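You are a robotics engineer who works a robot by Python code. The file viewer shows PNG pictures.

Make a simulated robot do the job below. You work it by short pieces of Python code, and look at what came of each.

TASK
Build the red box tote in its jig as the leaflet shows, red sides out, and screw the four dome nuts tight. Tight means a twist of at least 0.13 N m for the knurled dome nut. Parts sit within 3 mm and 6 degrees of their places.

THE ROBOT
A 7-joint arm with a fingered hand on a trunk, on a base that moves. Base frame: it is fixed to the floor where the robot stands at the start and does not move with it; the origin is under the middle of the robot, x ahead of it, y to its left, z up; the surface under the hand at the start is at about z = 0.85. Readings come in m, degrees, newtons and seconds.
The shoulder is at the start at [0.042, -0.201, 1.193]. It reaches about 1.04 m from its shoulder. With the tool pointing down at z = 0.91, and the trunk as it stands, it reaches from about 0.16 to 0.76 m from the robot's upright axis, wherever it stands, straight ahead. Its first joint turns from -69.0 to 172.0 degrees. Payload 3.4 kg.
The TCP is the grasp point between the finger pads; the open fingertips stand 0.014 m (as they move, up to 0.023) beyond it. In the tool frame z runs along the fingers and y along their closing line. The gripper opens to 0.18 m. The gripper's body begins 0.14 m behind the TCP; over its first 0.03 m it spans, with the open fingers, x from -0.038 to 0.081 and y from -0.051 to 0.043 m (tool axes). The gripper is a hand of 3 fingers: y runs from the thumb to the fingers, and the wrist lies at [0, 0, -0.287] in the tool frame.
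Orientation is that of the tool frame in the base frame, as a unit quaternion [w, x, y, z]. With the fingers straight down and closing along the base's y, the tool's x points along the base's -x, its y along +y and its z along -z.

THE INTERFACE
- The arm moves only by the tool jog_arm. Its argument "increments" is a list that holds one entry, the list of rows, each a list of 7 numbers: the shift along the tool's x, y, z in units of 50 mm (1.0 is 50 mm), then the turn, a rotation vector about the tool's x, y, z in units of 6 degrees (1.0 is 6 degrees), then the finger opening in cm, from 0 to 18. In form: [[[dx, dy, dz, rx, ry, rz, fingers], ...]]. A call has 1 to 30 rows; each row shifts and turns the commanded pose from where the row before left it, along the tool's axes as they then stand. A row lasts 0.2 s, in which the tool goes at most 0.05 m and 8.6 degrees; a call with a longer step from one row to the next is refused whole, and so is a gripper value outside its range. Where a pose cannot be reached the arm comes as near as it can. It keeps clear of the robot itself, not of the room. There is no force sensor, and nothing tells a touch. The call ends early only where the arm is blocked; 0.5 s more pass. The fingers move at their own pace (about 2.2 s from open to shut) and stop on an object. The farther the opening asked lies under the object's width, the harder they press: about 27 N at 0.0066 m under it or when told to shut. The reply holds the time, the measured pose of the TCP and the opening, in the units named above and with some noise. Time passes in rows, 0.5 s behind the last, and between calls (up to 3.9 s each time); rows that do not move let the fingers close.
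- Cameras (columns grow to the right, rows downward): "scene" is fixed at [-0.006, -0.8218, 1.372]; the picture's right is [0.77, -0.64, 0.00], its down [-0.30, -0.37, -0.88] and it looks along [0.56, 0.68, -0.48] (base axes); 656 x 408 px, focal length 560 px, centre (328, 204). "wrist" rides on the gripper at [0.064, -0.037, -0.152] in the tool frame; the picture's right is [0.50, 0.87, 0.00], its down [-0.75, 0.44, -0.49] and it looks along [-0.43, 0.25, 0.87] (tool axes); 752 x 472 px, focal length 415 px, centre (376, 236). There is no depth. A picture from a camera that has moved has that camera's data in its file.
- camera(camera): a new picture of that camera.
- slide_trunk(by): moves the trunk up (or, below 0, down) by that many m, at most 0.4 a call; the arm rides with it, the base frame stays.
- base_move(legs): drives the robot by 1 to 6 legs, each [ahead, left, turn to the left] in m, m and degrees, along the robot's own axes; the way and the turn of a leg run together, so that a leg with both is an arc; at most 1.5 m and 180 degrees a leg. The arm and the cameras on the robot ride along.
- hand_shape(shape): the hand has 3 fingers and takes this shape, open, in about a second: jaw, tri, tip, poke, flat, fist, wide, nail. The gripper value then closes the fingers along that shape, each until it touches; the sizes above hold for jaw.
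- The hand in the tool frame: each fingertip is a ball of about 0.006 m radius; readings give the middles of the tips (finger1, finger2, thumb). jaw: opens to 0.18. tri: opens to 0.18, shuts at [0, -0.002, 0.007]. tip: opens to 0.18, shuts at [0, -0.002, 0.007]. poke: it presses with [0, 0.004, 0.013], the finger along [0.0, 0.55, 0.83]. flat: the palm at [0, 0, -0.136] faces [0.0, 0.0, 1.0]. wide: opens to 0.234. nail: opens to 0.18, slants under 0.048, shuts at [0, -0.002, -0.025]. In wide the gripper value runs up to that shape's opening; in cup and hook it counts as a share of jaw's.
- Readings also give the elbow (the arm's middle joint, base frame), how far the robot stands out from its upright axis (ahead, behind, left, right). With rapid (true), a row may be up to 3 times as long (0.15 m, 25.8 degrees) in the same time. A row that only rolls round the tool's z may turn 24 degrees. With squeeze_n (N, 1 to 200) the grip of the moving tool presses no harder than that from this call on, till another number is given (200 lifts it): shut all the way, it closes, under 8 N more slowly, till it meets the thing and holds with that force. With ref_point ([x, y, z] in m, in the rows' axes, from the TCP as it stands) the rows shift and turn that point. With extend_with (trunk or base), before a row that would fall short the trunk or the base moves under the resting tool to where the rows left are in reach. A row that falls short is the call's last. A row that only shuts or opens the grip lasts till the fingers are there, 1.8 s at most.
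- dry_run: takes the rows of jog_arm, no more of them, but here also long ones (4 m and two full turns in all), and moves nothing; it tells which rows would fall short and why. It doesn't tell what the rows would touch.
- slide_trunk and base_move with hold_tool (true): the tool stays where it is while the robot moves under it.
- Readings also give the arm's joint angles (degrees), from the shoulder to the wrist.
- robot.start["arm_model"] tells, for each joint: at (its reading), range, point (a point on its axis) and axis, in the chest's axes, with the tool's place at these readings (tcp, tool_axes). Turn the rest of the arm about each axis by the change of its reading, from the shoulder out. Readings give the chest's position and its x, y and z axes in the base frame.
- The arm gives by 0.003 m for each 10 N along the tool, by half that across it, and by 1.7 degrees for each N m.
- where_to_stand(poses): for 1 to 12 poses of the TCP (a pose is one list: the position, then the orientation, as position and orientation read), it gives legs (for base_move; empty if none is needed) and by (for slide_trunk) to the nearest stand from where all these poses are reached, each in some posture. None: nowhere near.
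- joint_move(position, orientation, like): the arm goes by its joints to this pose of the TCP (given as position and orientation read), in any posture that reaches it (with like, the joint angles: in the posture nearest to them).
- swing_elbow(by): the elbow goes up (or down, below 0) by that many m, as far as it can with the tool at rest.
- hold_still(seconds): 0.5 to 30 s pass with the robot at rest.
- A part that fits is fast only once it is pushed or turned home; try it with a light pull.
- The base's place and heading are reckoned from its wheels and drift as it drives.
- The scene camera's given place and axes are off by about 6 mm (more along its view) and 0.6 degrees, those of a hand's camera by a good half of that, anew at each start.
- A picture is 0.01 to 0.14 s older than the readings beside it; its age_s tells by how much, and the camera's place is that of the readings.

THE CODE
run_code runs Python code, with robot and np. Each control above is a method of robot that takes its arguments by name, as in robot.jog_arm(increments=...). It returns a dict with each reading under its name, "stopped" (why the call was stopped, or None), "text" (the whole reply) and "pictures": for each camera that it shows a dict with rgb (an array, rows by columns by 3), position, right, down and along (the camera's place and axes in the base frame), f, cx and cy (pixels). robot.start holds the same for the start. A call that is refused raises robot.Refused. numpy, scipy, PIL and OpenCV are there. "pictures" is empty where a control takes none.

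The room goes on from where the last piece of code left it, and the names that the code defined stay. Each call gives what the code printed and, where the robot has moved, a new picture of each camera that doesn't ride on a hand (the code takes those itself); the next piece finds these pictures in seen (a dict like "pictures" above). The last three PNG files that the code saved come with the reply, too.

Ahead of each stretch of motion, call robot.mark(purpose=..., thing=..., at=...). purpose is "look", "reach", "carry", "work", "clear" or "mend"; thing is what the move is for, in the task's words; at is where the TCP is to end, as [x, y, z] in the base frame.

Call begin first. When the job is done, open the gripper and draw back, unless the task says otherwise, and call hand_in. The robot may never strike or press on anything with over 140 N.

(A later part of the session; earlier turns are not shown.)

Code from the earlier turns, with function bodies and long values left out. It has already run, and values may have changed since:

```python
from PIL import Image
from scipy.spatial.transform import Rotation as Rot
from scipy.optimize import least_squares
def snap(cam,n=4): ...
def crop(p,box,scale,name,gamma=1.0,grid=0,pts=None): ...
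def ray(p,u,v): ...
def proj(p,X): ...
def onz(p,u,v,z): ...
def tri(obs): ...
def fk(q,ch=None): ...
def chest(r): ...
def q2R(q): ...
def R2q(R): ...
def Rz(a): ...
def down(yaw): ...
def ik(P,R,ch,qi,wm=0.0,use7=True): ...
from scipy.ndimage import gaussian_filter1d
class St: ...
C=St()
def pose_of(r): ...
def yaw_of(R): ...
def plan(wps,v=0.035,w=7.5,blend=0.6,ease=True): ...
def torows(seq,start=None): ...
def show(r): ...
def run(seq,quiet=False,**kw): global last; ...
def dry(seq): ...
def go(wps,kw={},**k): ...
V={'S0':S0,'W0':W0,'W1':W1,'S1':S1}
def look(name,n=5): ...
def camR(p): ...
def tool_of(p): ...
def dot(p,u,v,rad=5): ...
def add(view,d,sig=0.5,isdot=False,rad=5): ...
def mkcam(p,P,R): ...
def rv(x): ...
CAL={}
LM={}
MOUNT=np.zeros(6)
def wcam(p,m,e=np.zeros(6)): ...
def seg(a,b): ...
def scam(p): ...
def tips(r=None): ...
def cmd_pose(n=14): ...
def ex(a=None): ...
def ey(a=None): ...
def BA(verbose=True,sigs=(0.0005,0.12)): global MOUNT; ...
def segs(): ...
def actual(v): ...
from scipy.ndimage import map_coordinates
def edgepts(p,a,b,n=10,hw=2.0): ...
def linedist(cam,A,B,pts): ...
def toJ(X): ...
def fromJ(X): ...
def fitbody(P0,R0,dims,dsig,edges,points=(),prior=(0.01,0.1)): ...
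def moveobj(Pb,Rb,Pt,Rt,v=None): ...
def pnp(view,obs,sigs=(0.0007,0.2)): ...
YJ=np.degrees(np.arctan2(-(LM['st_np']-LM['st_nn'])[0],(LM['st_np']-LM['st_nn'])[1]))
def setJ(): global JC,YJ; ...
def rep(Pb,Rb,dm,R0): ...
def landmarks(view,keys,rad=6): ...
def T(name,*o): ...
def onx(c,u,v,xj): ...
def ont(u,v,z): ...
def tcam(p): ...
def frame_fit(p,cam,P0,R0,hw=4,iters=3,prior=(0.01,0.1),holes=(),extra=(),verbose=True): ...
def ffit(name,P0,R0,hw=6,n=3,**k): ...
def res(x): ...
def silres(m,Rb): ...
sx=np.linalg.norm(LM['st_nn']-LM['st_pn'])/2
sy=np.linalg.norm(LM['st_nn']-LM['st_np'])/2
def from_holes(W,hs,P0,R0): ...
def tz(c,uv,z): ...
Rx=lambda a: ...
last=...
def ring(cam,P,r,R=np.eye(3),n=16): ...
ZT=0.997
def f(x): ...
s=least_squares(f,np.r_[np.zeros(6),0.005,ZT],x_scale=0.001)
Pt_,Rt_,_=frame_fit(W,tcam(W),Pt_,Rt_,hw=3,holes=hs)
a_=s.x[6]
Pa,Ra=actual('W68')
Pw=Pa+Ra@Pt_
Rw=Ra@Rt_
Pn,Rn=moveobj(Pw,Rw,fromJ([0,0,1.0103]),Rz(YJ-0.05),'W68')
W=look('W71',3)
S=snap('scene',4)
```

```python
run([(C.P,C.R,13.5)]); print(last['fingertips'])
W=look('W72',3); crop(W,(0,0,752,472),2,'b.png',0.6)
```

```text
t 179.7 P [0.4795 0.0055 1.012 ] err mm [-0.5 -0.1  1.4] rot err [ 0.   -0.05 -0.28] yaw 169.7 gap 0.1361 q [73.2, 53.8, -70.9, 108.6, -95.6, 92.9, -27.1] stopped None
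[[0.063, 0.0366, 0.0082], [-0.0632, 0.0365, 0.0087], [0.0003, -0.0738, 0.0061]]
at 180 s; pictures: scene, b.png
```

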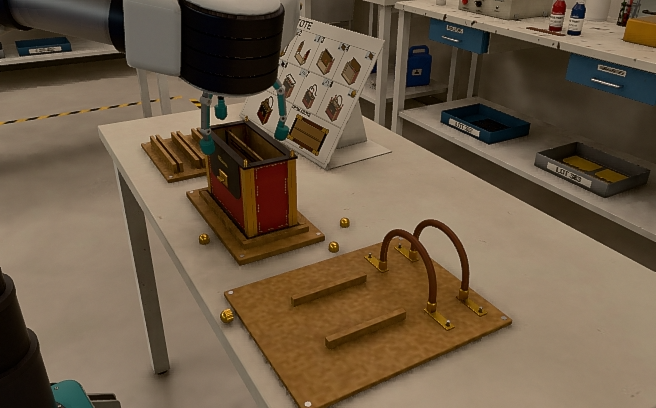

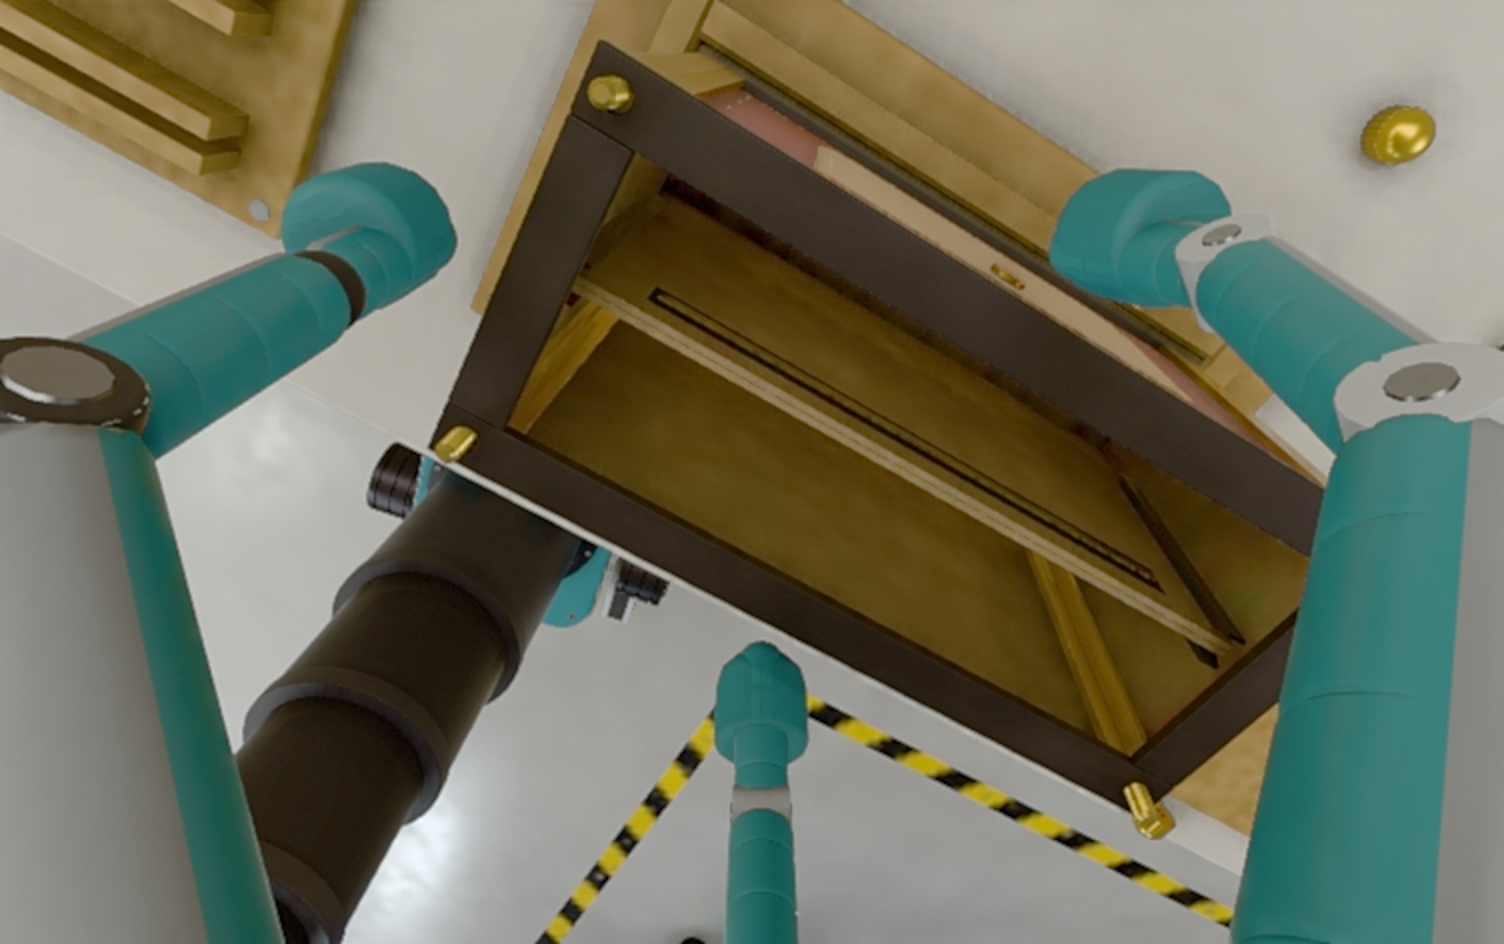

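```python
W=look('W72',8)
t1=crop(W,(290,30,325,62),12,'t.png',0.6,5); t2=crop(W,(210,205,245,237),12,'t.png',0.6,5); t3=crop(W,(555,387,590,419),12,'t.png',0.6,5)
Image.fromarray(np.hstack([t1,t2,t3])).save('a.png')
print(landmarks('W72',['rack_nn']))
for k in ('p1p','p1n','p2p','p2n'): print(k,toJ(LM[k])*1000)
ks=[k for k in V if k[0]=='W' and 'read' in V[k] and V[k]['read'].get('finger_gap',1)<0.04]; print([(k,V[k]['read']['finger_gap'],V[k]['read']['fingertips']) for k in ks])
Wn=V[ks[-1]]; tc=tcam(Wn); pts=[]
for psi in (80,):
  for tl in (0,5,10):
    Rt=down(psi)@rv(np.radians([0,-tl,0]))
    for sgn in(-1,1):
        X=Rt.T@(Rz(YJ)@[0,sgn*sy,-0.081])+[0,0,0.007]; print(psi,tl,sgn,X*1000,proj(tc,X)); pts.append(proj(tc,X))
crop(Wn,(0,0,752,472),2,'b.png',0.6,0,pts)
```

```text
[('rack_nn', (np.float64(129.59), np.float64(105.33)), 0.25)]
p1p [ 109.9619 -234.6948  866.1989]
p1n [ 110.0675 -427.4433  865.4541]
p2p [ 170.1241 -234.6328  865.5786]
p2n [ 169.9091 -427.6594  865.0372]
[('W3', 0.028, [[0.0167, 0.0105, 0.0072], [-0.0167, 0.0103, 0.0074], [-0.0003, -0.0205, 0.0075]]), ('W4', 0.0112, [[0.0091, 0.0052, 0.0067], [-0.0081, 0.0051, 0.0066], [0.0004, -0.0093, 0.0062]]), ('W5', 0.0114, [[0.0099, 0.0053, 0.0065], [-0.007, 0.0043, 0.0062], [-0.0002, -0.01, 0.0051]]), ('W6', 0.0104, [[0.0079, 0.0053, 0.0063], [-0.007, 0.0043, 0.0062], [-0.0002, -0.0102, 0.0066]]), ('W7', 0.0105, [[0.0079, 0.0053, 0.0063], [-0.007, 0.0043, 0.0056], [-0.0006, -0.0101, 0.0061]]), ('W8', 0.0112, [[0.0079, 0.0053, 0.0063], [-0.0073, 0.0041, 0.0058], [0.0, -0.0084, 0.0054]]), ('W9', 0.0251, [[0.0149, 0.0091, 0.0069], [-0.0148, 0.0089, 0.0066], [0.0, -0.0179, 0.0069]]), ('W10', 0.0116, [[0.0088, 0.0063, 0.006], [-0.0083, 0.0047, 0.0054], [0.0005, -0.0091, 0.0055]]), ('W11', 0.0117, [[0.0103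, 0.0051, 0.0054], [-0.0069, 0.0041, 0.0062], [0.0014, -0.0098, 0.0056]]), ('W12', 0.0118, [[0.0103, 0.0051, 0.0054], [-0.0069, 0.0041, 0.0062], [0.0014, -0.0098, 0.0056]]), ('W13', 0.0109, [[0.0089, 0.0037, 0.0055], [-0.0069, 0.0041, 0.0062], [-0.0005, -0.0098, 0.0066]]), ('W14', 0.0113, [[0.0089, 0.0037, 0.0055], [-0.0088, 0.0032, 0.0062], [-0.0005, -0.0098, 0.0066]]), ('W15', 0.0231, [[0.0149, 0.009, 0.0066], [-0.0142, 0.0089, 0.0078], [-0.0004, -0.0179, 0.0073]]), ('W16', 0.0024, [[0.0041, 0.0018, 0.0062], [-0.0074, 0.0049, 0.0066], [-0.0008, -0.0051, 0.0053]]), ('W17', 0.0025, [[0.0041, 0.0018, 0.0062], [-0.0074, 0.0049, 0.0066], [0.0, -0.0038, 0.0064]]), ('W18', 0.0025, [[0.0041, 0.0018, 0.0062], [-0.0074, 0.0049, 0.0066], [0.0, -0.0038, 0.0064]]), ('W19', 0.0024, [[0.0041, 0.0018, 0.0062], [-0.0074, 0.0049, 0.0066], [0.0, -0.0038, 0.0064]]), ('W20', 0.0029, [[0.0041, 0.0018, 0.0062], [-0.0073, 0.0061, 0.0074], [0.0, -0.0038, 0.0064]]), ('W21', 0.021, [[0.0141, 0.0073, 0.0071], [-0.0155, 0.0073, 0.0083], [-0.0001, -0.0169, 0.0066]]), ('W22', 0.0033, [[0.004, 0.0017, 0.0058], [-0.007, 0.0055, 0.007], [0.0005, -0.0038, 0.0068]]), ('W23', 0.0033, [[0.0047, 0.0014, 0.0064], [-0.0054, 0.0056, 0.0068], [0.0005, -0.0038, 0.0068]]), ('W23b', 0.0033, [[0.0047, 0.0014, 0.0064], [-0.0054, 0.0056, 0.0068], [0.0005, -0.0038, 0.0068]]), ('W24', 0.0033, [[0.0047, 0.0014, 0.0064], [-0.0054, 0.0056, 0.0068], [0.0005, -0.0038, 0.0068]]), ('W25', 0.0033, [[0.0047, 0.0014, 0.0064], [-0.0054, 0.0056, 0.0068], [0.0005, -0.0038, 0.0068]]), ('W26', 0.0034, [[0.0047, 0.0014, 0.0064], [-0.0054, 0.0056, 0.0068], [0.0005, -0.0038, 0.0068]]), ('W27', 0.0219, [[0.0152, 0.0095, 0.0068], [-0.0154, 0.0087, 0.0067], [-0.0001, -0.0168, 0.0073]]), ('W28', 0.0002, [[0.0059, 0.003, 0.0085], [-0.0111, 0.0073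, 0.0087], [0.0006, -0.0061, 0.009]]), ('W28b', 0.0018, [[0.004, 0.0033, 0.0061], [-0.0087, 0.0066, 0.0069], [0.0001, -0.0026, 0.0067]]), ('W29', 0.0019, [[0.004, 0.0033, 0.0061], [-0.0087, 0.0066, 0.0069], [0.0001, -0.0026, 0.0067]]), ('W30', 0.0019, [[0.004, 0.0033, 0.0061], [-0.0087, 0.0066, 0.0069], [0.0001, -0.0026, 0.0067]]), ('W31', 0.0019, [[0.004, 0.0033, 0.0061], [-0.0087, 0.0066, 0.0069], [0.0001, -0.0026, 0.0067]]), ('W32', 0.0021, [[0.004, 0.0033, 0.0061], [-0.0082, 0.0057, 0.0066], [0.0001, -0.0026, 0.0067]]), ('W33', 0.0295, [[0.0192, 0.0107, 0.0073], [-0.0201, 0.0108, 0.0081], [-0.0004, -0.0216, 0.0083]]), ('W34', 0.0279, [[0.0182, 0.0111, 0.0087], [-0.0192, 0.0105, 0.008], [0.0008, -0.0208, 0.0078]]), ('W35', 0.013, [[0.004, 0.0035, 0.0039], [-0.0039, 0.0044, 0.004], [-0.0002, -0.0048, 0.0025]]), ('W36', 0.0073, [[0.0021, 0.0013, 0.0062], [-0.0044, -0.0004, 0.0058], [-0.0001, -0.0069, 0.004]]), ('W37', 0.0067, [[0.0021, 0.0013, 0.0062], [-0.0044, -0.0004, 0.0058], [-0.0002, -0.0059, 0.0038]]), ('W38', 0.0278, [[0.0178, 0.0107, 0.0069], [-0.0184, 0.009, 0.0075], [0.0, -0.0213, 0.0084]])]
80 0 -1 [96.3516  0.1422 88.    ] [473.3556 -15.0631]
80 0 1 [-96.3516  -0.1422  88.    ] [308.677  264.6247]
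80 5 -1 [103.0446   0.1422  79.2942] [485.4803 -30.0118]
80 5 1 [-88.9253  -0.1422  96.0894] [314.7741 250.6982]
80 10 -1 [108.9533   0.1422  70.0381] [498.1916 -44.9304]
80 10 1 [-80.8223  -0.1422 103.5007] [321.0164 236.8882]
at 180 s; pictures: t.png, a.png, b.png
```

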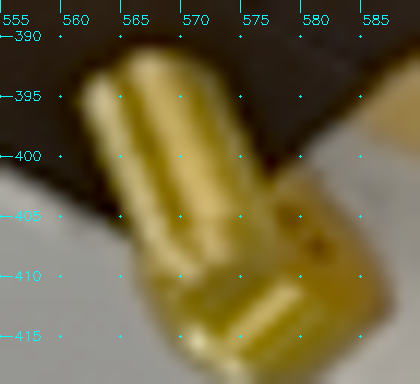

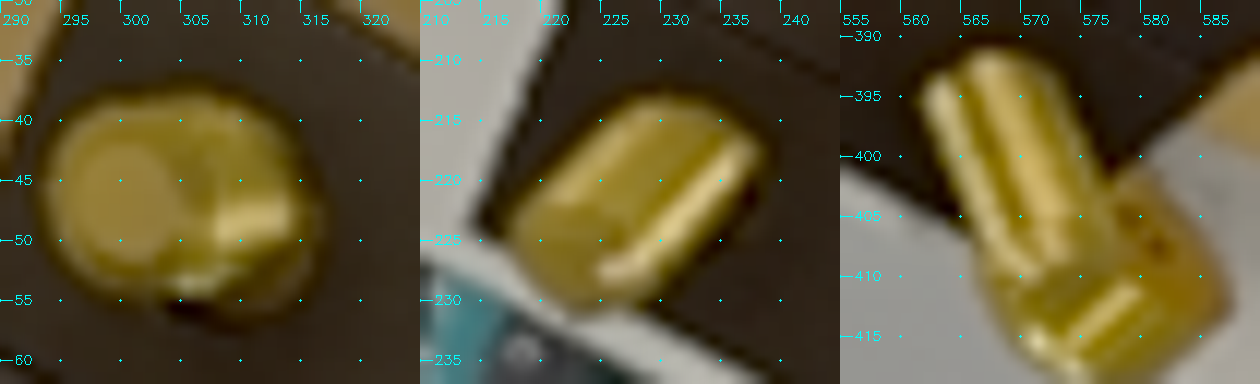

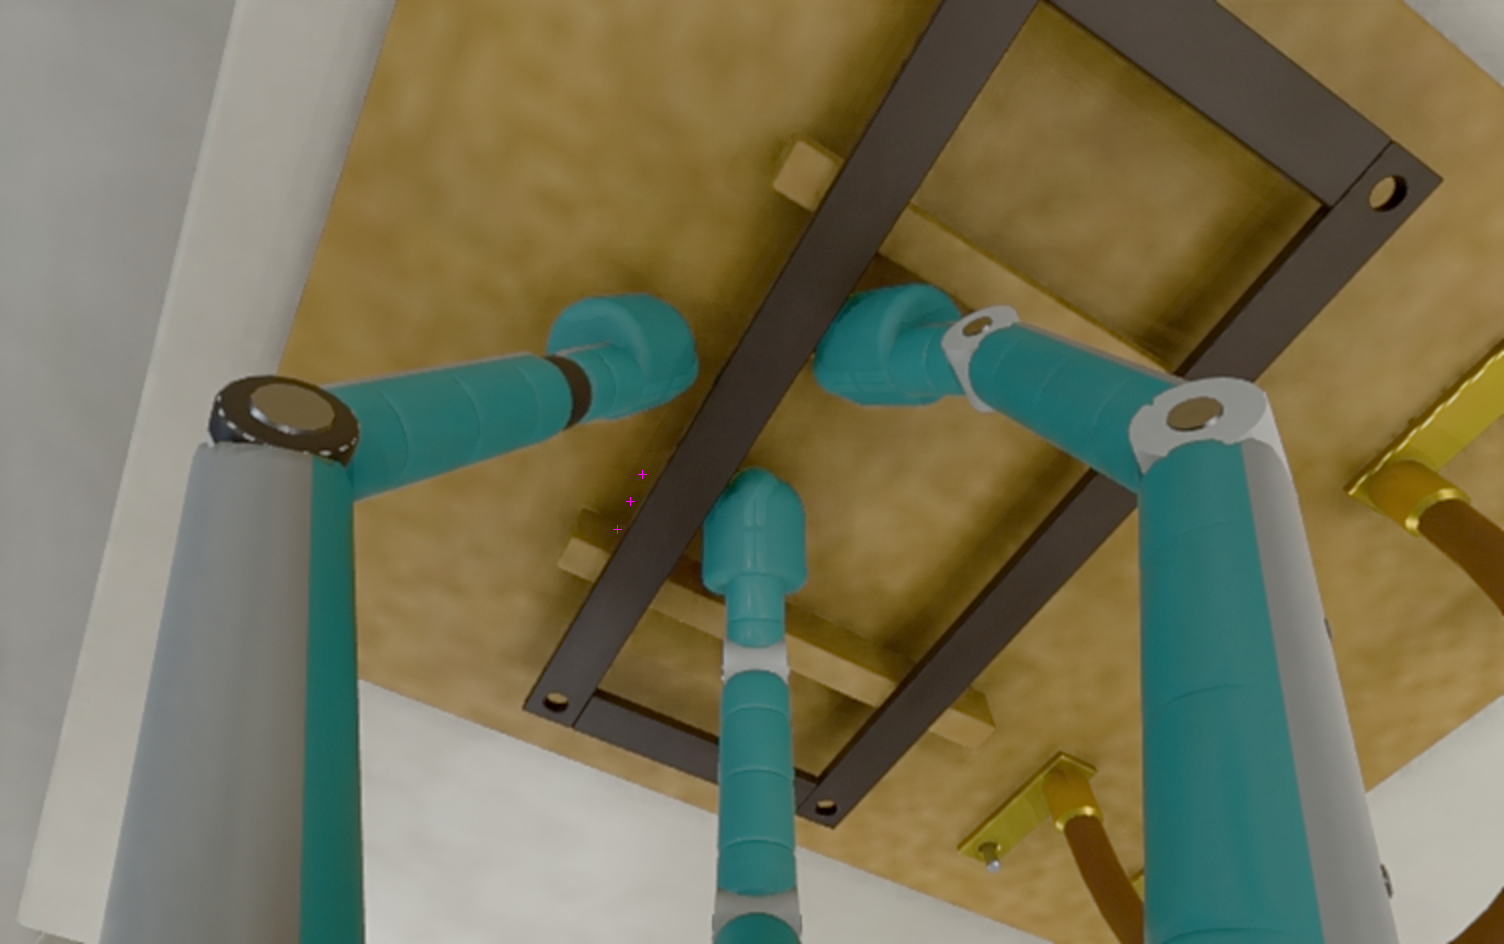

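```python
c=pnp('W72',[('rack_nn',(129.59,105.33),0.3)])
for k,uv in (('st_pp',(301.0,46.8)),('st_np',(222.6,226.2))): print(k,toJ(tz(c,uv,1.0108))*1000)
# compare with W70 (before the shift) using the same method
c0=pnp('W70',landmarks('W70',['rack_nn'])); 
t1=crop(V['W70'],(285,28,320,60),12,'t.png',0.6,5); t2=crop(V['W70'],(208,202,243,234),12,'t.png',0.6,5); Image.fromarray(np.hstack([t1,t2])).save('a.png')
S=snap('scene',10); V['S72']=S; cs=CAL['S0']
# arch centreline from the scene picture: brown vs. background
def onplaneJx(c,uv,x):
    d=c['along']+c['right']*(uv[0]-c['cx'])/c['f']+c['down']*(uv[1]-c['cy'])/c['f']; o=toJ(c['position']); dj=d@Rz(YJ); t=(x-o[0])/dj[0]; return o+t*dj
def arch(t,a,h0,b): return np.array([0,a*np.sin(t),h0+b*np.cos(t)])
pts=[proj(cs,fromJ(np.array([x,-0.3311,0])+arch(t,0.06,0.8825,0.06))) for x in(0.11,0.17) for t in np.linspace(-1.57,1.57,25)]
crop(S,(355,205,500,335),8,'b.png',0.8,10,pts)
```

```text
W72 e [-0.2694 -0.368  -0.1145] [-0.1114  0.0495  0.1029] res [0.1 0.1]
st_pp [  40.7345   95.1576 1010.8   ]
st_np [ -41.3688   95.239  1010.8   ]
W70 e [-0.0204 -0.2312 -0.1308] [-0.0867 -0.0054  0.0231] res [0.1 0. ]
at 180 s; pictures: t.png, a.png, b.png
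```

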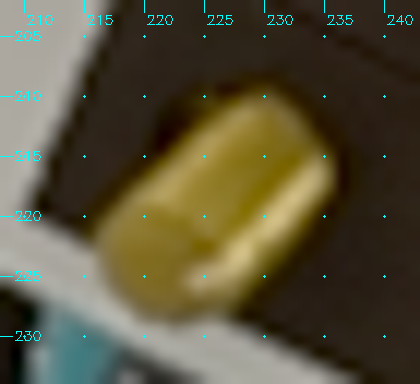

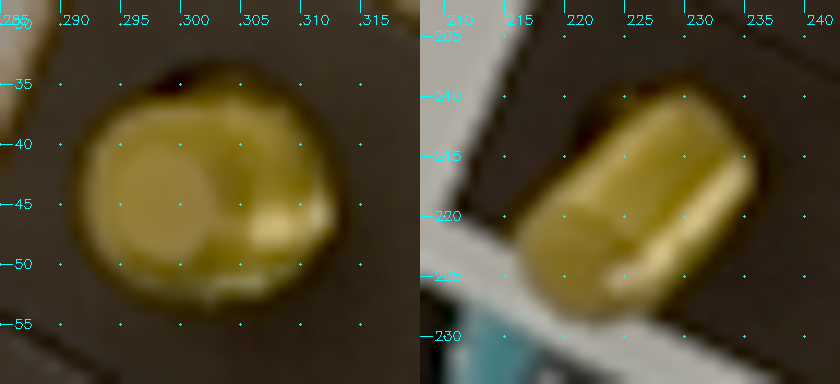

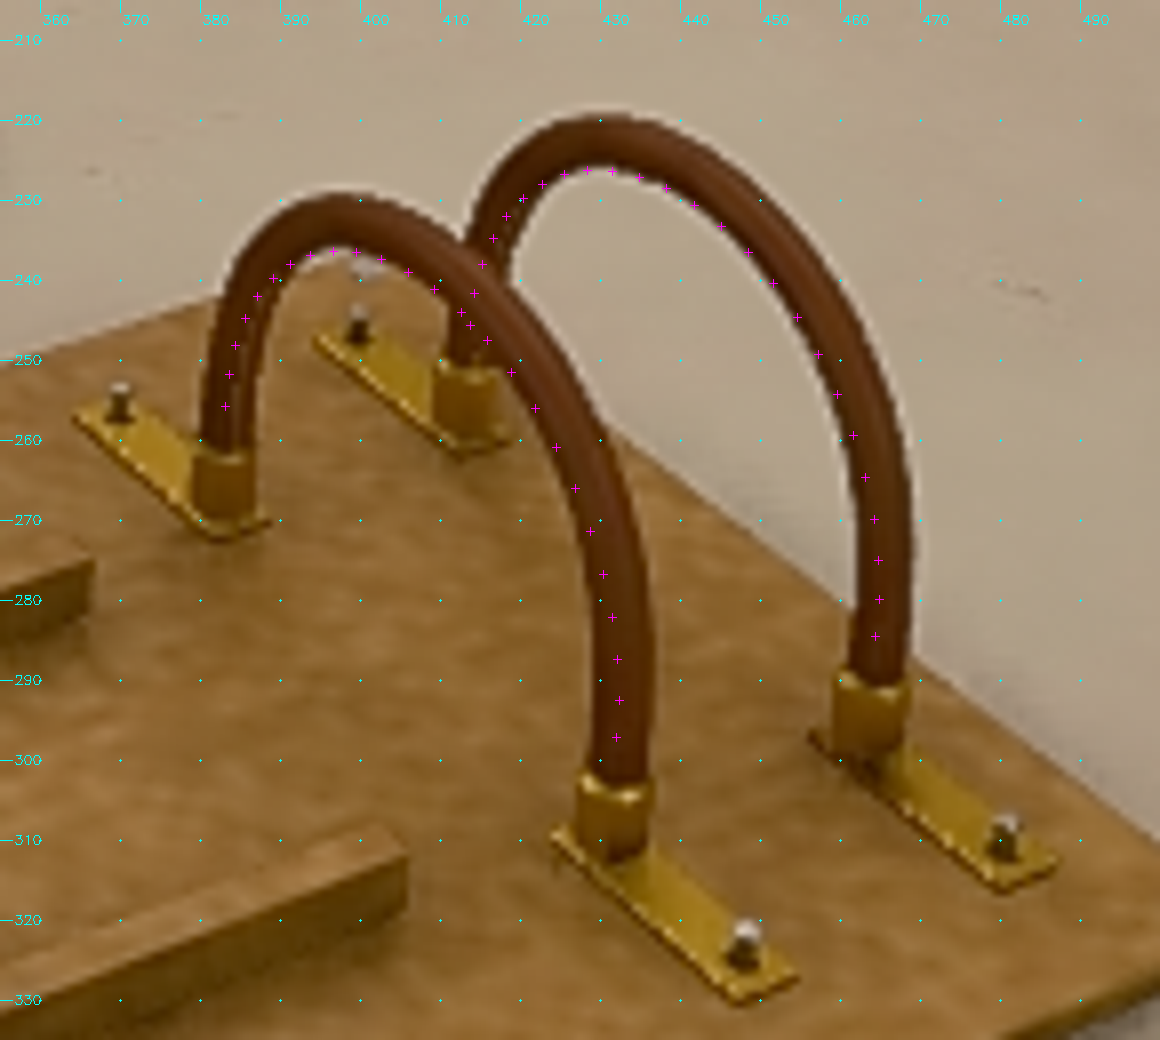

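```python
for k,uv in (('st_pp',(298.2,44.8)),('st_np',(221.0,224.0))): print(k,toJ(tz(c0,uv,1.0108))*1000)
lum=S['rgb'].mean(2)
def archfit(img,cam,X0,par,ts,hw=3,bad=None):
    data=[]
    for t in ts:
        Xc=X0(t,par); cc=proj(cam,Xc); tt=proj(cam,X0(t+0.01,par))-cc; tt/=np.linalg.norm(tt); nn=np.array([-tt[1],tt[0]])
        rp=0.0046*cam['f']/((Xc-cam['position'])@cam['along']); e=[]
        for sg in(-1,1):
            s_=np.arange(-hw-2,hw+2.01,0.1); Q=cc+sg*(rp+s_[:,None])*nn
            pr=map_coordinates(img,[Q[:,1]-.5,Q[:,0]-.5],order=1); g=gaussian_filter1d(pr,4,order=1); g[np.abs(s_)>hw]=0; i=np.argmax(g)
            wg=np.clip(g-0.6*g[i],0,None); e.append(sg*(rp+(wg@s_)/wg.sum()))
        data.append((t,cc+nn*(e[0]+e[1])/2,nn,(e[1]-e[0])/2*0.0046/rp))
    return data
for xh,ts in((0.11,np.r_[np.linspace(-1.4,-0.3,14),np.linspace(0.25,1.4,14)]),(0.17,np.linspace(-1.2,1.0,30))):
    X0=lambda t,p: fromJ(np.array([xh+p[3],-0.3311,0])+arch(t,*p[:3]))
    par=np.array([0.06,0.875,0.072,0])
    for it in range(3):
        d=archfit(lum,cs,X0,par,ts,hw=2)
        s_=least_squares(lambda p: np.r_[[(proj(cs,X0(t,p))-u)@n/0.15 for t,u,n,r in d],p[3]/0.0004],par,x_scale=0.001,loss='cauchy'); par=s_.x
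    print(xh,par*1000,'apex',par[1]+par[2],'r',np.median([r for *_,r in d])*1000,np.round(s_.fun*0.15,2))
```

```text
st_pp [  40.627    96.3556 1010.8   ]
st_np [ -41.4046   96.2632 1010.8   ]
0.11 [ 57.9755 894.7953  53.6132   1.0085] apex 0.9484084724719865 r 5.299738634216793 [-0.19  0.02  0.2  -0.    0.07 -0.07 -0.03  0.04 -0.05 -0.   -0.02  0.02  0.68 -0.12  0.39  0.34  0.11 -0.11 -0.14 -0.03  0.08 -0.09 -0.03  0.25
  0.02  0.13 -0.05 -0.02  0.38]
0.17 [ 56.6141 898.3732  49.4452   1.3935] apex 0.9478183201562059 r 5.218789805235502 [-0.02  0.2  -0.14 -0.02 -0.01  0.12 -0.03  0.02  0.04 -0.1   0.03 -0.04  0.06 -0.03 -0.12 -0.03 -0.05  0.09  0.04  0.22  0.01  0.24 -0.19 -0.1
 -0.01 -0.    0.09 -0.1   0.1  -0.02  0.52]
at 180 s; pictures: none, as the robot has not moved
```

```python
BOX=np.array([0.00007,-0.00112,0])
for k in('st_pp','st_pn','st_np','st_nn'): LM[k]=LM[k]+Rz(YJ)@BOX
Pg=fromJ([0.1070,-0.3311,0.9552])-[0.0015,-0.0008,0]; Rg=down(90+YJ)
robot.mark(purpose='reach',thing='handle',at=Pg.tolist())
P0=C.P.copy()
Pm=fromJ([0.075,-0.22,1.045])
seq=plan([(P0+[0,0,0.036],None,None,0.016),(Pm,down(105),6.0),(Pg+[0,0,0.05],Rg,3.6),(Pg+[0,0,0.018],None,None,0.014)],w=8,blend=0.7)
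for P_,R_,g_ in seq: print(np.round(toJ(P_)*1000),round(g_,1),end=' ')
dry(seq); run(seq)
W=look('W73',6); c=wcam(W,MOUNT)
par=np.array([0.058,0.8948,0.0536,0.0])
crop(W,(0,0,752,472),2,'a.png',0.6,0,[proj(c,LM[k]) for k in LM if k[:2] in('p1','p2','bo','ji') and (LM[k]-c['position'])@c['along']>0.05]+[proj(c,fromJ(np.array([0.11,-0.3311,0])+arch(t,*par[:3]))) for t in np.linspace(-1.5,1.5,21)])
```

```text
[   0.   41. 1018.] 13.5 [   0.   41. 1031.] 13.5 [   3.   32. 1042.] 13.2 [   9.    9. 1046.] 12.6 [  18.  -21. 1046.] 11.7 [  27.  -52. 1046.] 10.8 [  36.  -83. 1046.] 9.9 [  45. -114. 1046.] 9.0 [  54. -146. 1045.] 8.1 [  63. -177. 1045.] 7.2 [  71. -208. 1044.] 6.4 [  80. -238. 1037.] 5.6 [  89. -269. 1027.] 4.9 [  97. -299. 1016.] 4.3 [ 103. -322. 1004.] 3.8 [ 105. -330.  992.] 3.6 [ 105. -331.  980.] 3.6 [ 105. -331.  973.] 3.6 18 rows: every row is in reach
fingertips at the last pose, as now bent (base frame): [[0.473, -0.435, 0.965], [0.494, -0.31, 0.965], [0.593, -0.392, 0.967]]
t 183.8 P [ 0.5208 -0.38    0.9744] err mm [ 2.3 -0.9  1.2] rot err [0.   0.   0.27] yaw 80.2 gap 0.0349 q [67.0, 75.3, -67.3, 73.8, -95.8, 88.1, 7.2] stopped None
at 184 s; pictures: scene, a.png
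```

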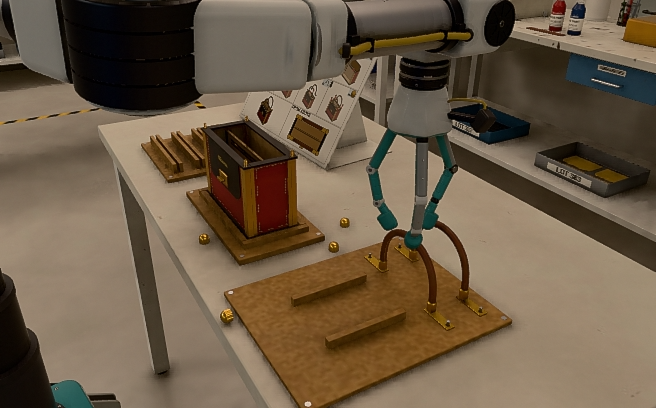

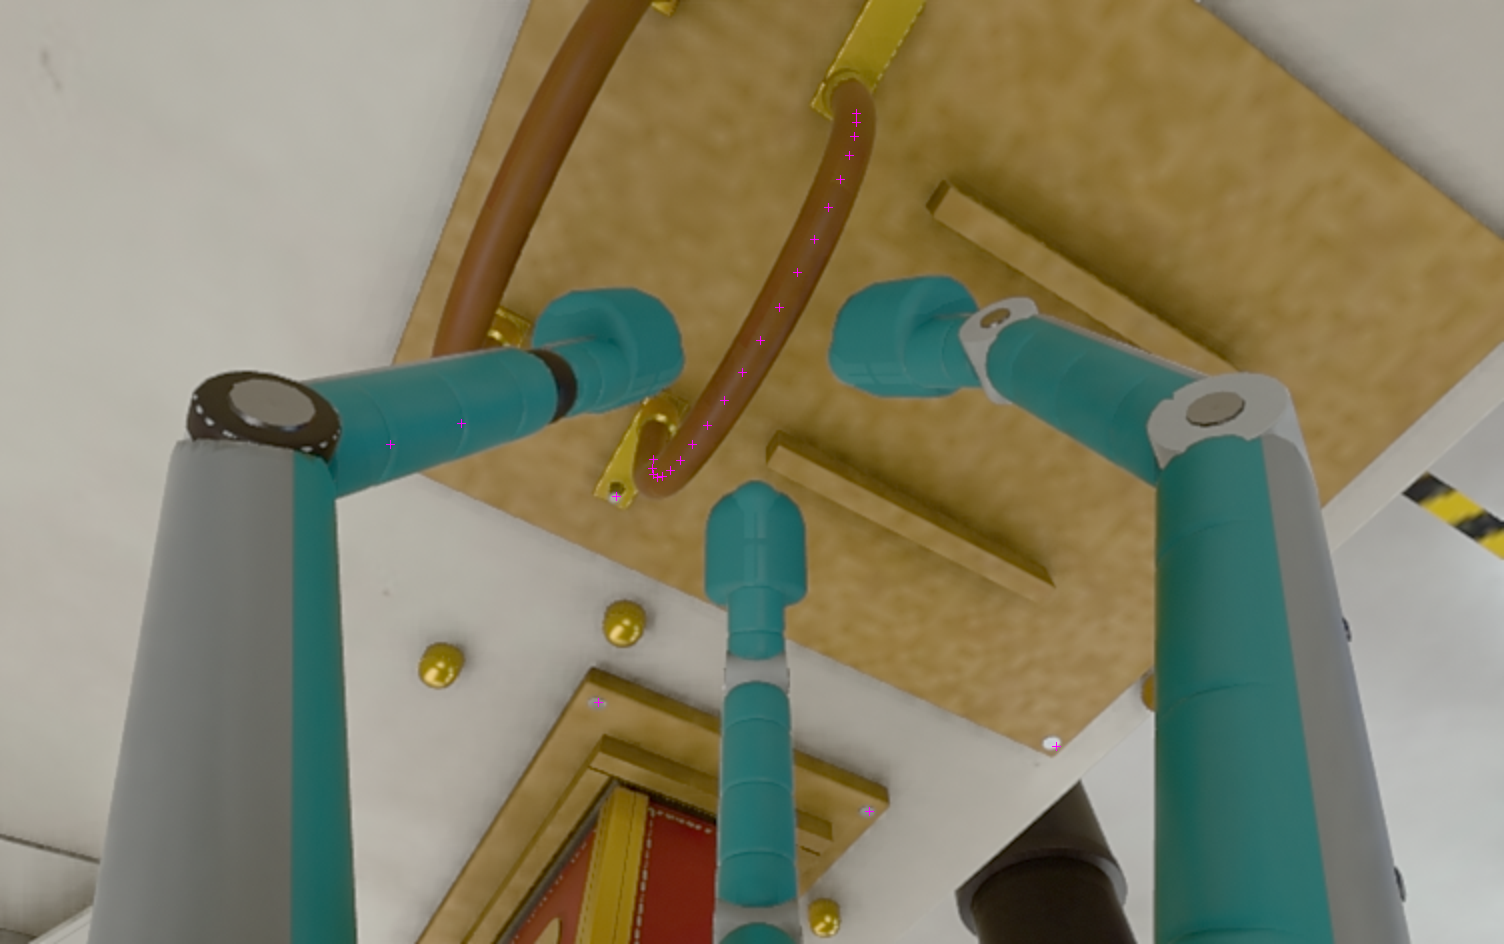

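```python
obs=landmarks('W73',['jig_pn','jig_nn','board_np'],rad=5); print(obs)
c=pnp('W73',obs+[('p1p',dot(W,308.3,248.8,3),0.5)]); print(actual('W73')[0],tool_of(W)[0])
crop(W,(285,185,355,260),12,'a.png',0.7,5); crop(W,(395,0,470,70),12,'b.png',0.7,5)
# chroma images
def feat(p): 
    r=p['rgb']; return r[:,:,1]
def tube_pts(img,cam,X0,ts,r0,hw=3,minstep=1.5):
    data=[]
    for t in ts:
        Xc=X0(t); cc=proj(cam,Xc); tt=proj(cam,X0(t+0.01))-cc
        if np.linalg.norm(tt)<0.15: continue
        tt/=np.linalg.norm(tt); nn=np.array([-tt[1],tt[0]])
        def off(sg):
            v=Xc-cam['position']; T=X0(t+0.01)-Xc; n3=np.cross(v,T); n3/=np.linalg.norm(n3); q=(proj(cam,Xc+n3*r0)-cc)@nn; return abs(q)
        rp=off(1); e=[]
        if not(12<cc[0]<img.shape[1]-12 and 12<cc[1]<img.shape[0]-12): continue
        for sg in(-1,1):
            s_=np.arange(-hw-2,hw+2.01,0.1); Q=cc+sg*(rp+s_[:,None])*nn
            pr=np.mean([map_coordinates(img,[Q[:,1]+o*tt[1]-.5,Q[:,0]+o*tt[0]-.5],order=1) for o in(-1,0,1)],0); g=gaussian_filter1d(pr,4,order=1); g[np.abs(s_)>hw]=0; i=np.argmax(g)
            if g[i]*10<minstep: break
            wg=np.clip(g-0.6*g[i],0,None); e.append(sg*(rp+(wg@s_)/wg.sum()))
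        if len(e)==2: data.append((t,cc+nn*(e[0]+e[1])/2,nn,(e[1]-e[0])/2*r0/rp))
    return data
def archp(t,p): # ellipse plus a shape term
    return np.array([0,(p[0]+p[3]*np.sin(2*t)**2)*np.sin(t),p[1]+(p[2]+p[3]*np.sin(2*t)**2)*np.cos(t)])
par=np.array([0.058,0.885,0.0634,0.0,0.0,0.0])
XW=lambda t,p,x=0.11: fromJ(np.array([x+p[4]*np.cos(t),-0.3311+p[5],0])+archp(t,p))
for it in range(4):
    d1=tube_pts(feat(W),c,lambda t:XW(t,par),np.linspace(-1.1,0.7,30),0.005,hw=4 if it==0 else 2)
    d2=tube_pts(lum,cs,lambda t:XW(t,par),np.r_[np.linspace(-1.4,-0.2,14),np.linspace(0.25,1.4,14)],0.005,hw=2)
    s_=least_squares(lambda p: np.r_[[(proj(c,XW(t,p))-u)@n/0.3 for t,u,n,r in d1],[(proj(cs,XW(t,p))-u)@n/0.2 for t,u,n,r in d2],p[4]/0.001,p[5]/0.0005,(p[1]-0.885)/0.003],par,x_scale=0.001,loss='cauchy'); par=s_.x
print(par*1000,'apex',par[1]+par[2],np.round(s_.fun,1),[round(r*1000,2) for *_,r in d1])
```

```text
[('jig_pn', (np.float64(298.51), np.float64(351.61)), 0.25), ('jig_nn', (np.float64(433.82), np.float64(405.85)), 0.25), ('board_np', (np.float64(525.87), np.float64(371.6)), 0.25)]
W73 e [ 0.2096 -0.6795  1.0206] [-0.2358  0.4037 -0.0762] res [-0.9  0.5 -0.8 -2.5  1.9  2.  -0.3 -0.2]
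[ 0.5195 -0.3806  0.9746] [ 0.5193 -0.3799  0.9736]
[ 59.6089 885.0863  63.8896   1.4821   0.0266  -1.0686] apex 0.9489758983477944 [-0.3 -0.3 -0.3 -0.2 -0.4 -0.3 -0.6 -0.6 -0.1 -0.4 -0.6 -0.5 -0.3 -0.2 -0.  -0.1  0.2  0.2  0.5  0.2  0.2  0.2  1.1  1.6  1.   1.1  2.5  3.2  4.4
  5.  -0.1 -0.5 -0.4  0.1 -0.7 -0.6 -0.6 -0.9 -0.1 -0.2 -0.3  2.   0.6  0.8  1.1 -0.2 -0.4  0.3  0.3  0.2 -0.1  0.1 -0.1  0.1  0.2  0.2  0.4  0.
 -2.1  0. ] [np.float64(5.22), np.float64(5.25), np.float64(5.28), np.float64(5.28), np.float64(5.3), np.float64(5.28), np.float64(5.3), np.float64(5.28), np.float64(5.26), np.float64(5.32), np.float64(5.32), np.float64(5.31), np.float64(5.33), np.float64(5.32), np.float64(5.35), np.float64(5.36), np.float64(5.33), np.float64(5.32), np.float64(5.34), np.float64(5.35), np.float64(5.33), np.float64(5.34), np.float64(5.22), np.float64(5.15), np.float64(5.27), np.float64(5.29), np.float64(5.11), np.float64(5.1), np.float64(5.0), np.float64(4.98)]
at 184 s; pictures: a.png, b.png
```

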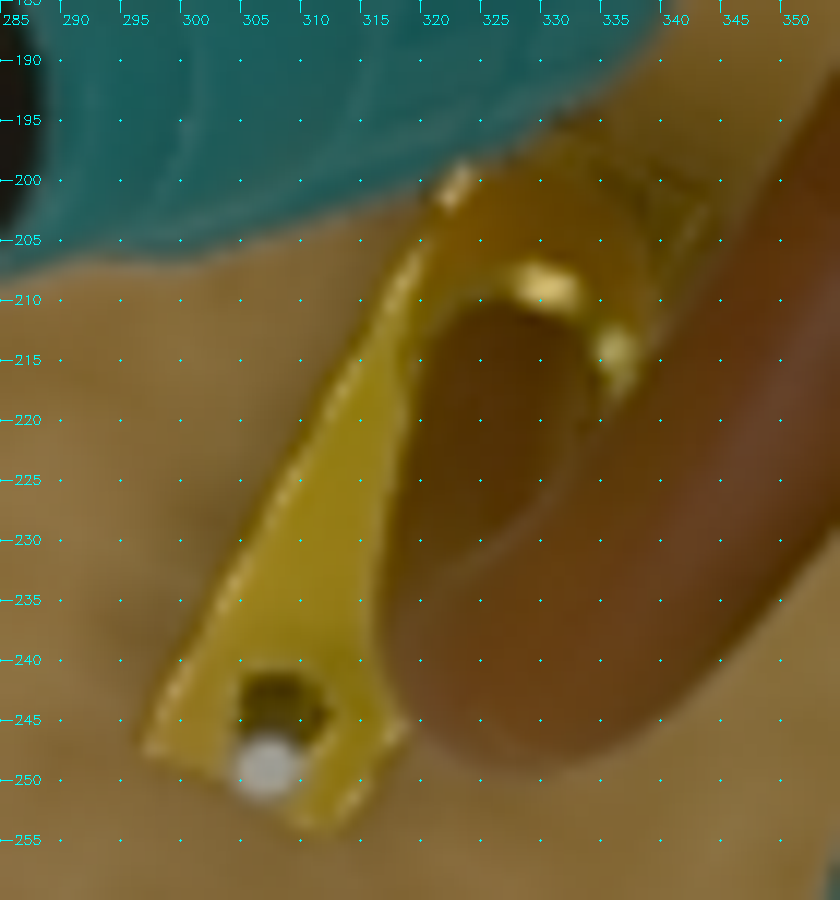

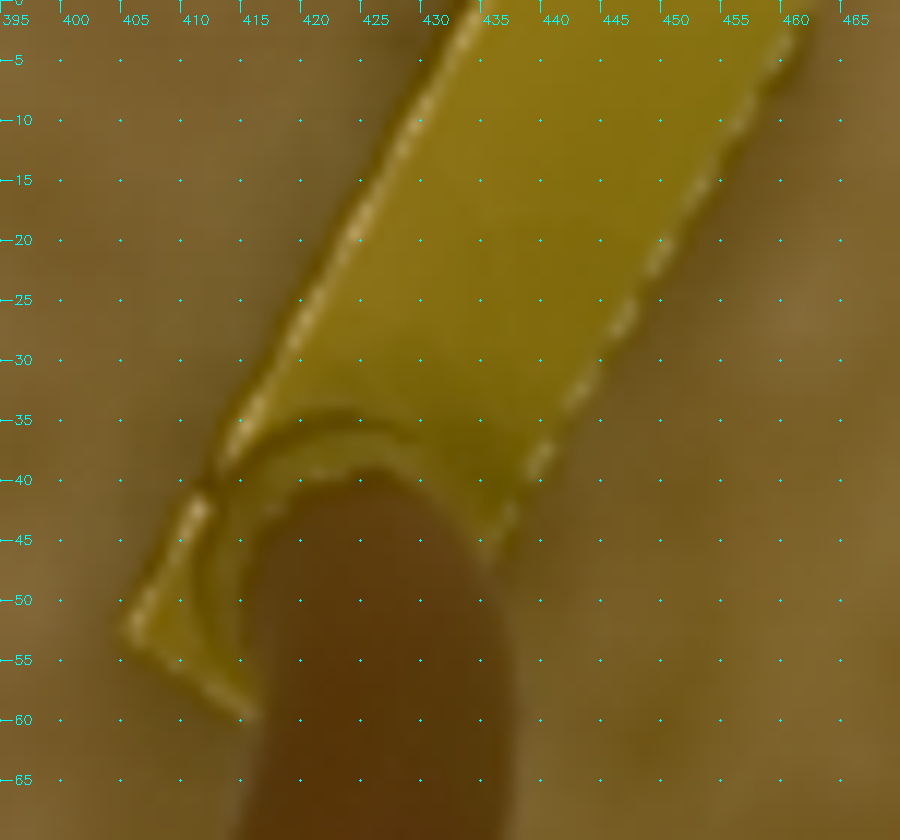

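```python
Pa,Ra=actual('W73'); apex=XW(0,par); apex[2]=0.9487
at=Ra.T@(apex-Pa); print('apex in tool',at*1000)
d=Ra@(at-np.array([0,-0.0036,0.0064])); print(d*1000)
go([(C.P+d,None,3.3,0.007)],blend=0.4)
W=look('W74',6)
obs=landmarks('W74',['jig_pn','jig_nn','board_np'],rad=5)
c=pnp('W74',obs); Pa,Ra=actual('W74'); print('apex in tool',Ra.T@(apex-Pa)*1000, Ra.T@(apex-tool_of(W)[0])*1000)
crop(W,(0,0,752,472),2,'a.png',0.6,0,[proj(c,XW(t,par)) for t in np.linspace(-1.5,1.5,21)])
S=snap('scene',6); crop(S,(360,195,470,285),10,'b.png',0.7,10,[proj(cs,Pa+Ra@np.array(t)) for t in last['fingertips']]+[proj(cs,apex)])
```

```text
apex in tool [ 0.2401 -3.4552 25.8646]
[ -0.2914  -0.292  -19.4623]
t 185.0 P [ 0.5206 -0.3789  0.9546] err mm [2.4 0.5 0.9] rot err [0.09 0.07 0.27] yaw 80.2 gap 0.0325 q [65.2, 74.9, -67.8, 73.3, -95.7, 85.8, 7.2] stopped None
W74 e [ 0.0047 -0.56    1.4012] [-0.2049  0.4464 -0.0013] res [-1.3  0.7 -0.4 -3.   1.8  2.2]
apex in tool [ 1.4226 -3.145   6.0627] [ 1.9801 -3.2378  4.6636]
at 185 s; pictures: scene, a.png, b.png
```

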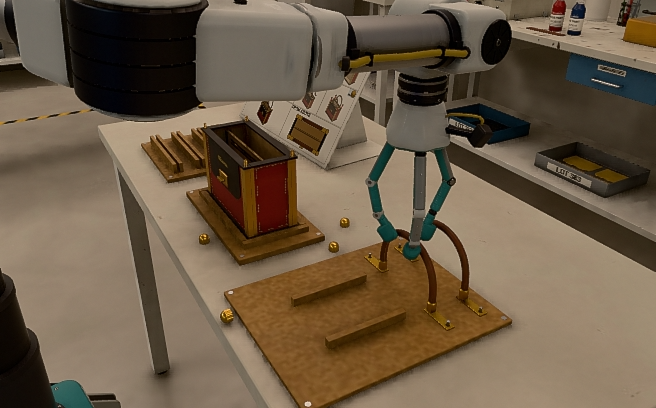

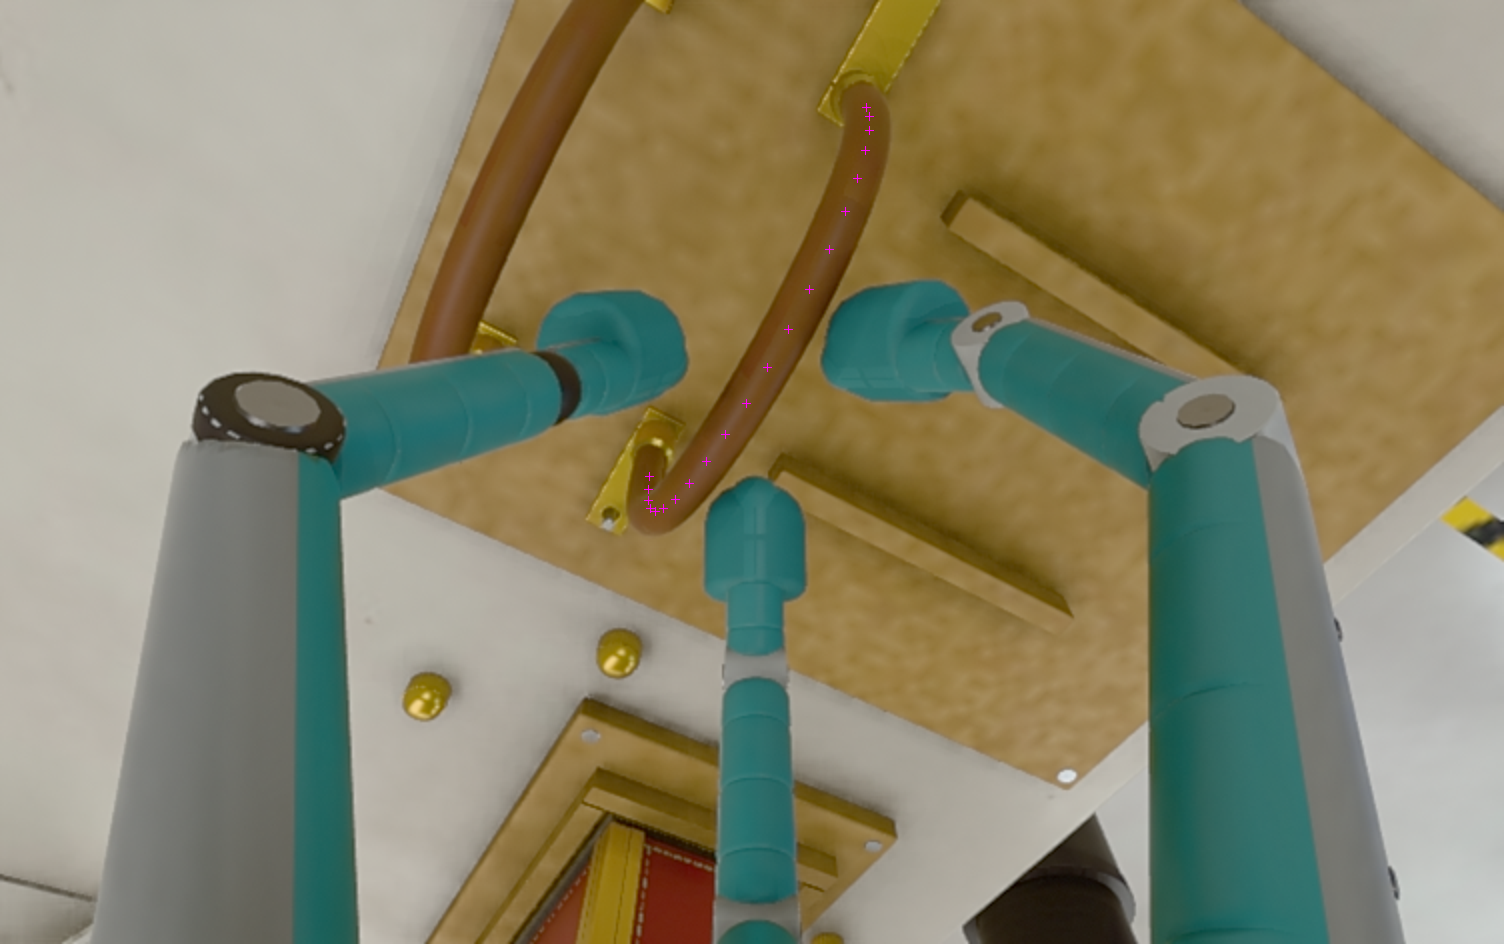

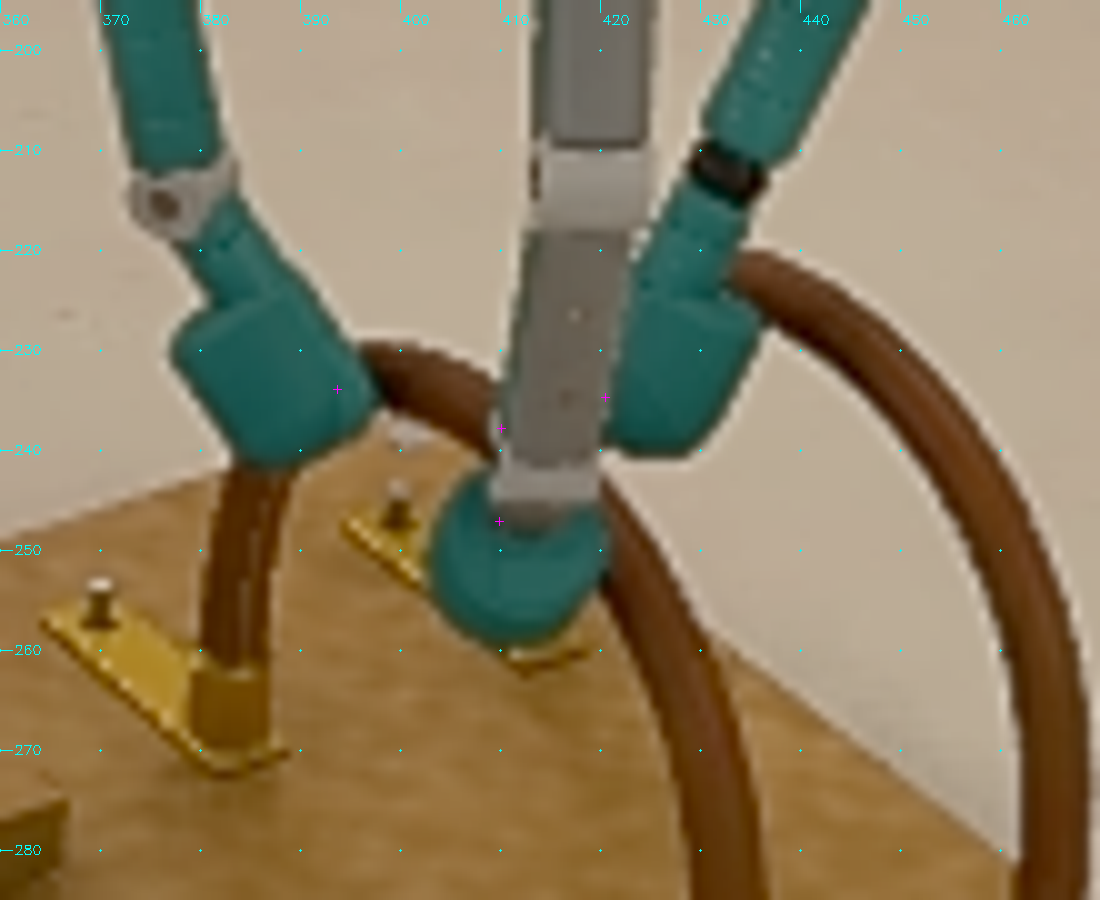

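```python
P1=C.P+[0,0,0.0005]
run([(P1,C.R,2.4),(P1,C.R,0.0)],squeeze_n=12); print(last['fingertips'])
last=robot.hold_still(seconds=1.0); print(last['clock'],last['fingertips'])
W=look('W75',4); c=pnp('W75',landmarks('W75',['jig_pn','jig_nn','board_np'],rad=5))
crop(W,(0,0,752,472),2,'a.png',0.6,0,[proj(c,XW(t,par)) for t in np.linspace(-1.5,1.5,21)])
S=snap('scene',6); crop(S,(355,205,500,335),8,'b.png',0.8,10)
```

```text
t 186.7 P [ 0.5196 -0.3788  0.9532] err mm [ 1.4  0.6 -1. ] rot err [0.09 0.07 0.27] yaw 80.2 gap 0.0192 q [65.2, 75.0, -67.8, 73.4, -95.7, 85.8, 7.2] stopped None
[[0.0054, 0.0046, 0.0037], [-0.0051, 0.0052, 0.0039], [0.0005, -0.0137, 0.0052]]
187.7 [[0.0055, 0.004, 0.0048], [-0.0056, 0.0042, 0.0044], [-0.0002, -0.0152, 0.0056]]
W75 e [ 0.155  -0.0736  1.2224] [-0.1722  0.4216 -0.236 ] res [-0.8  0.6 -0.9 -2.8  1.6  2.2]
at 188 s; pictures: scene, a.png, b.png
```

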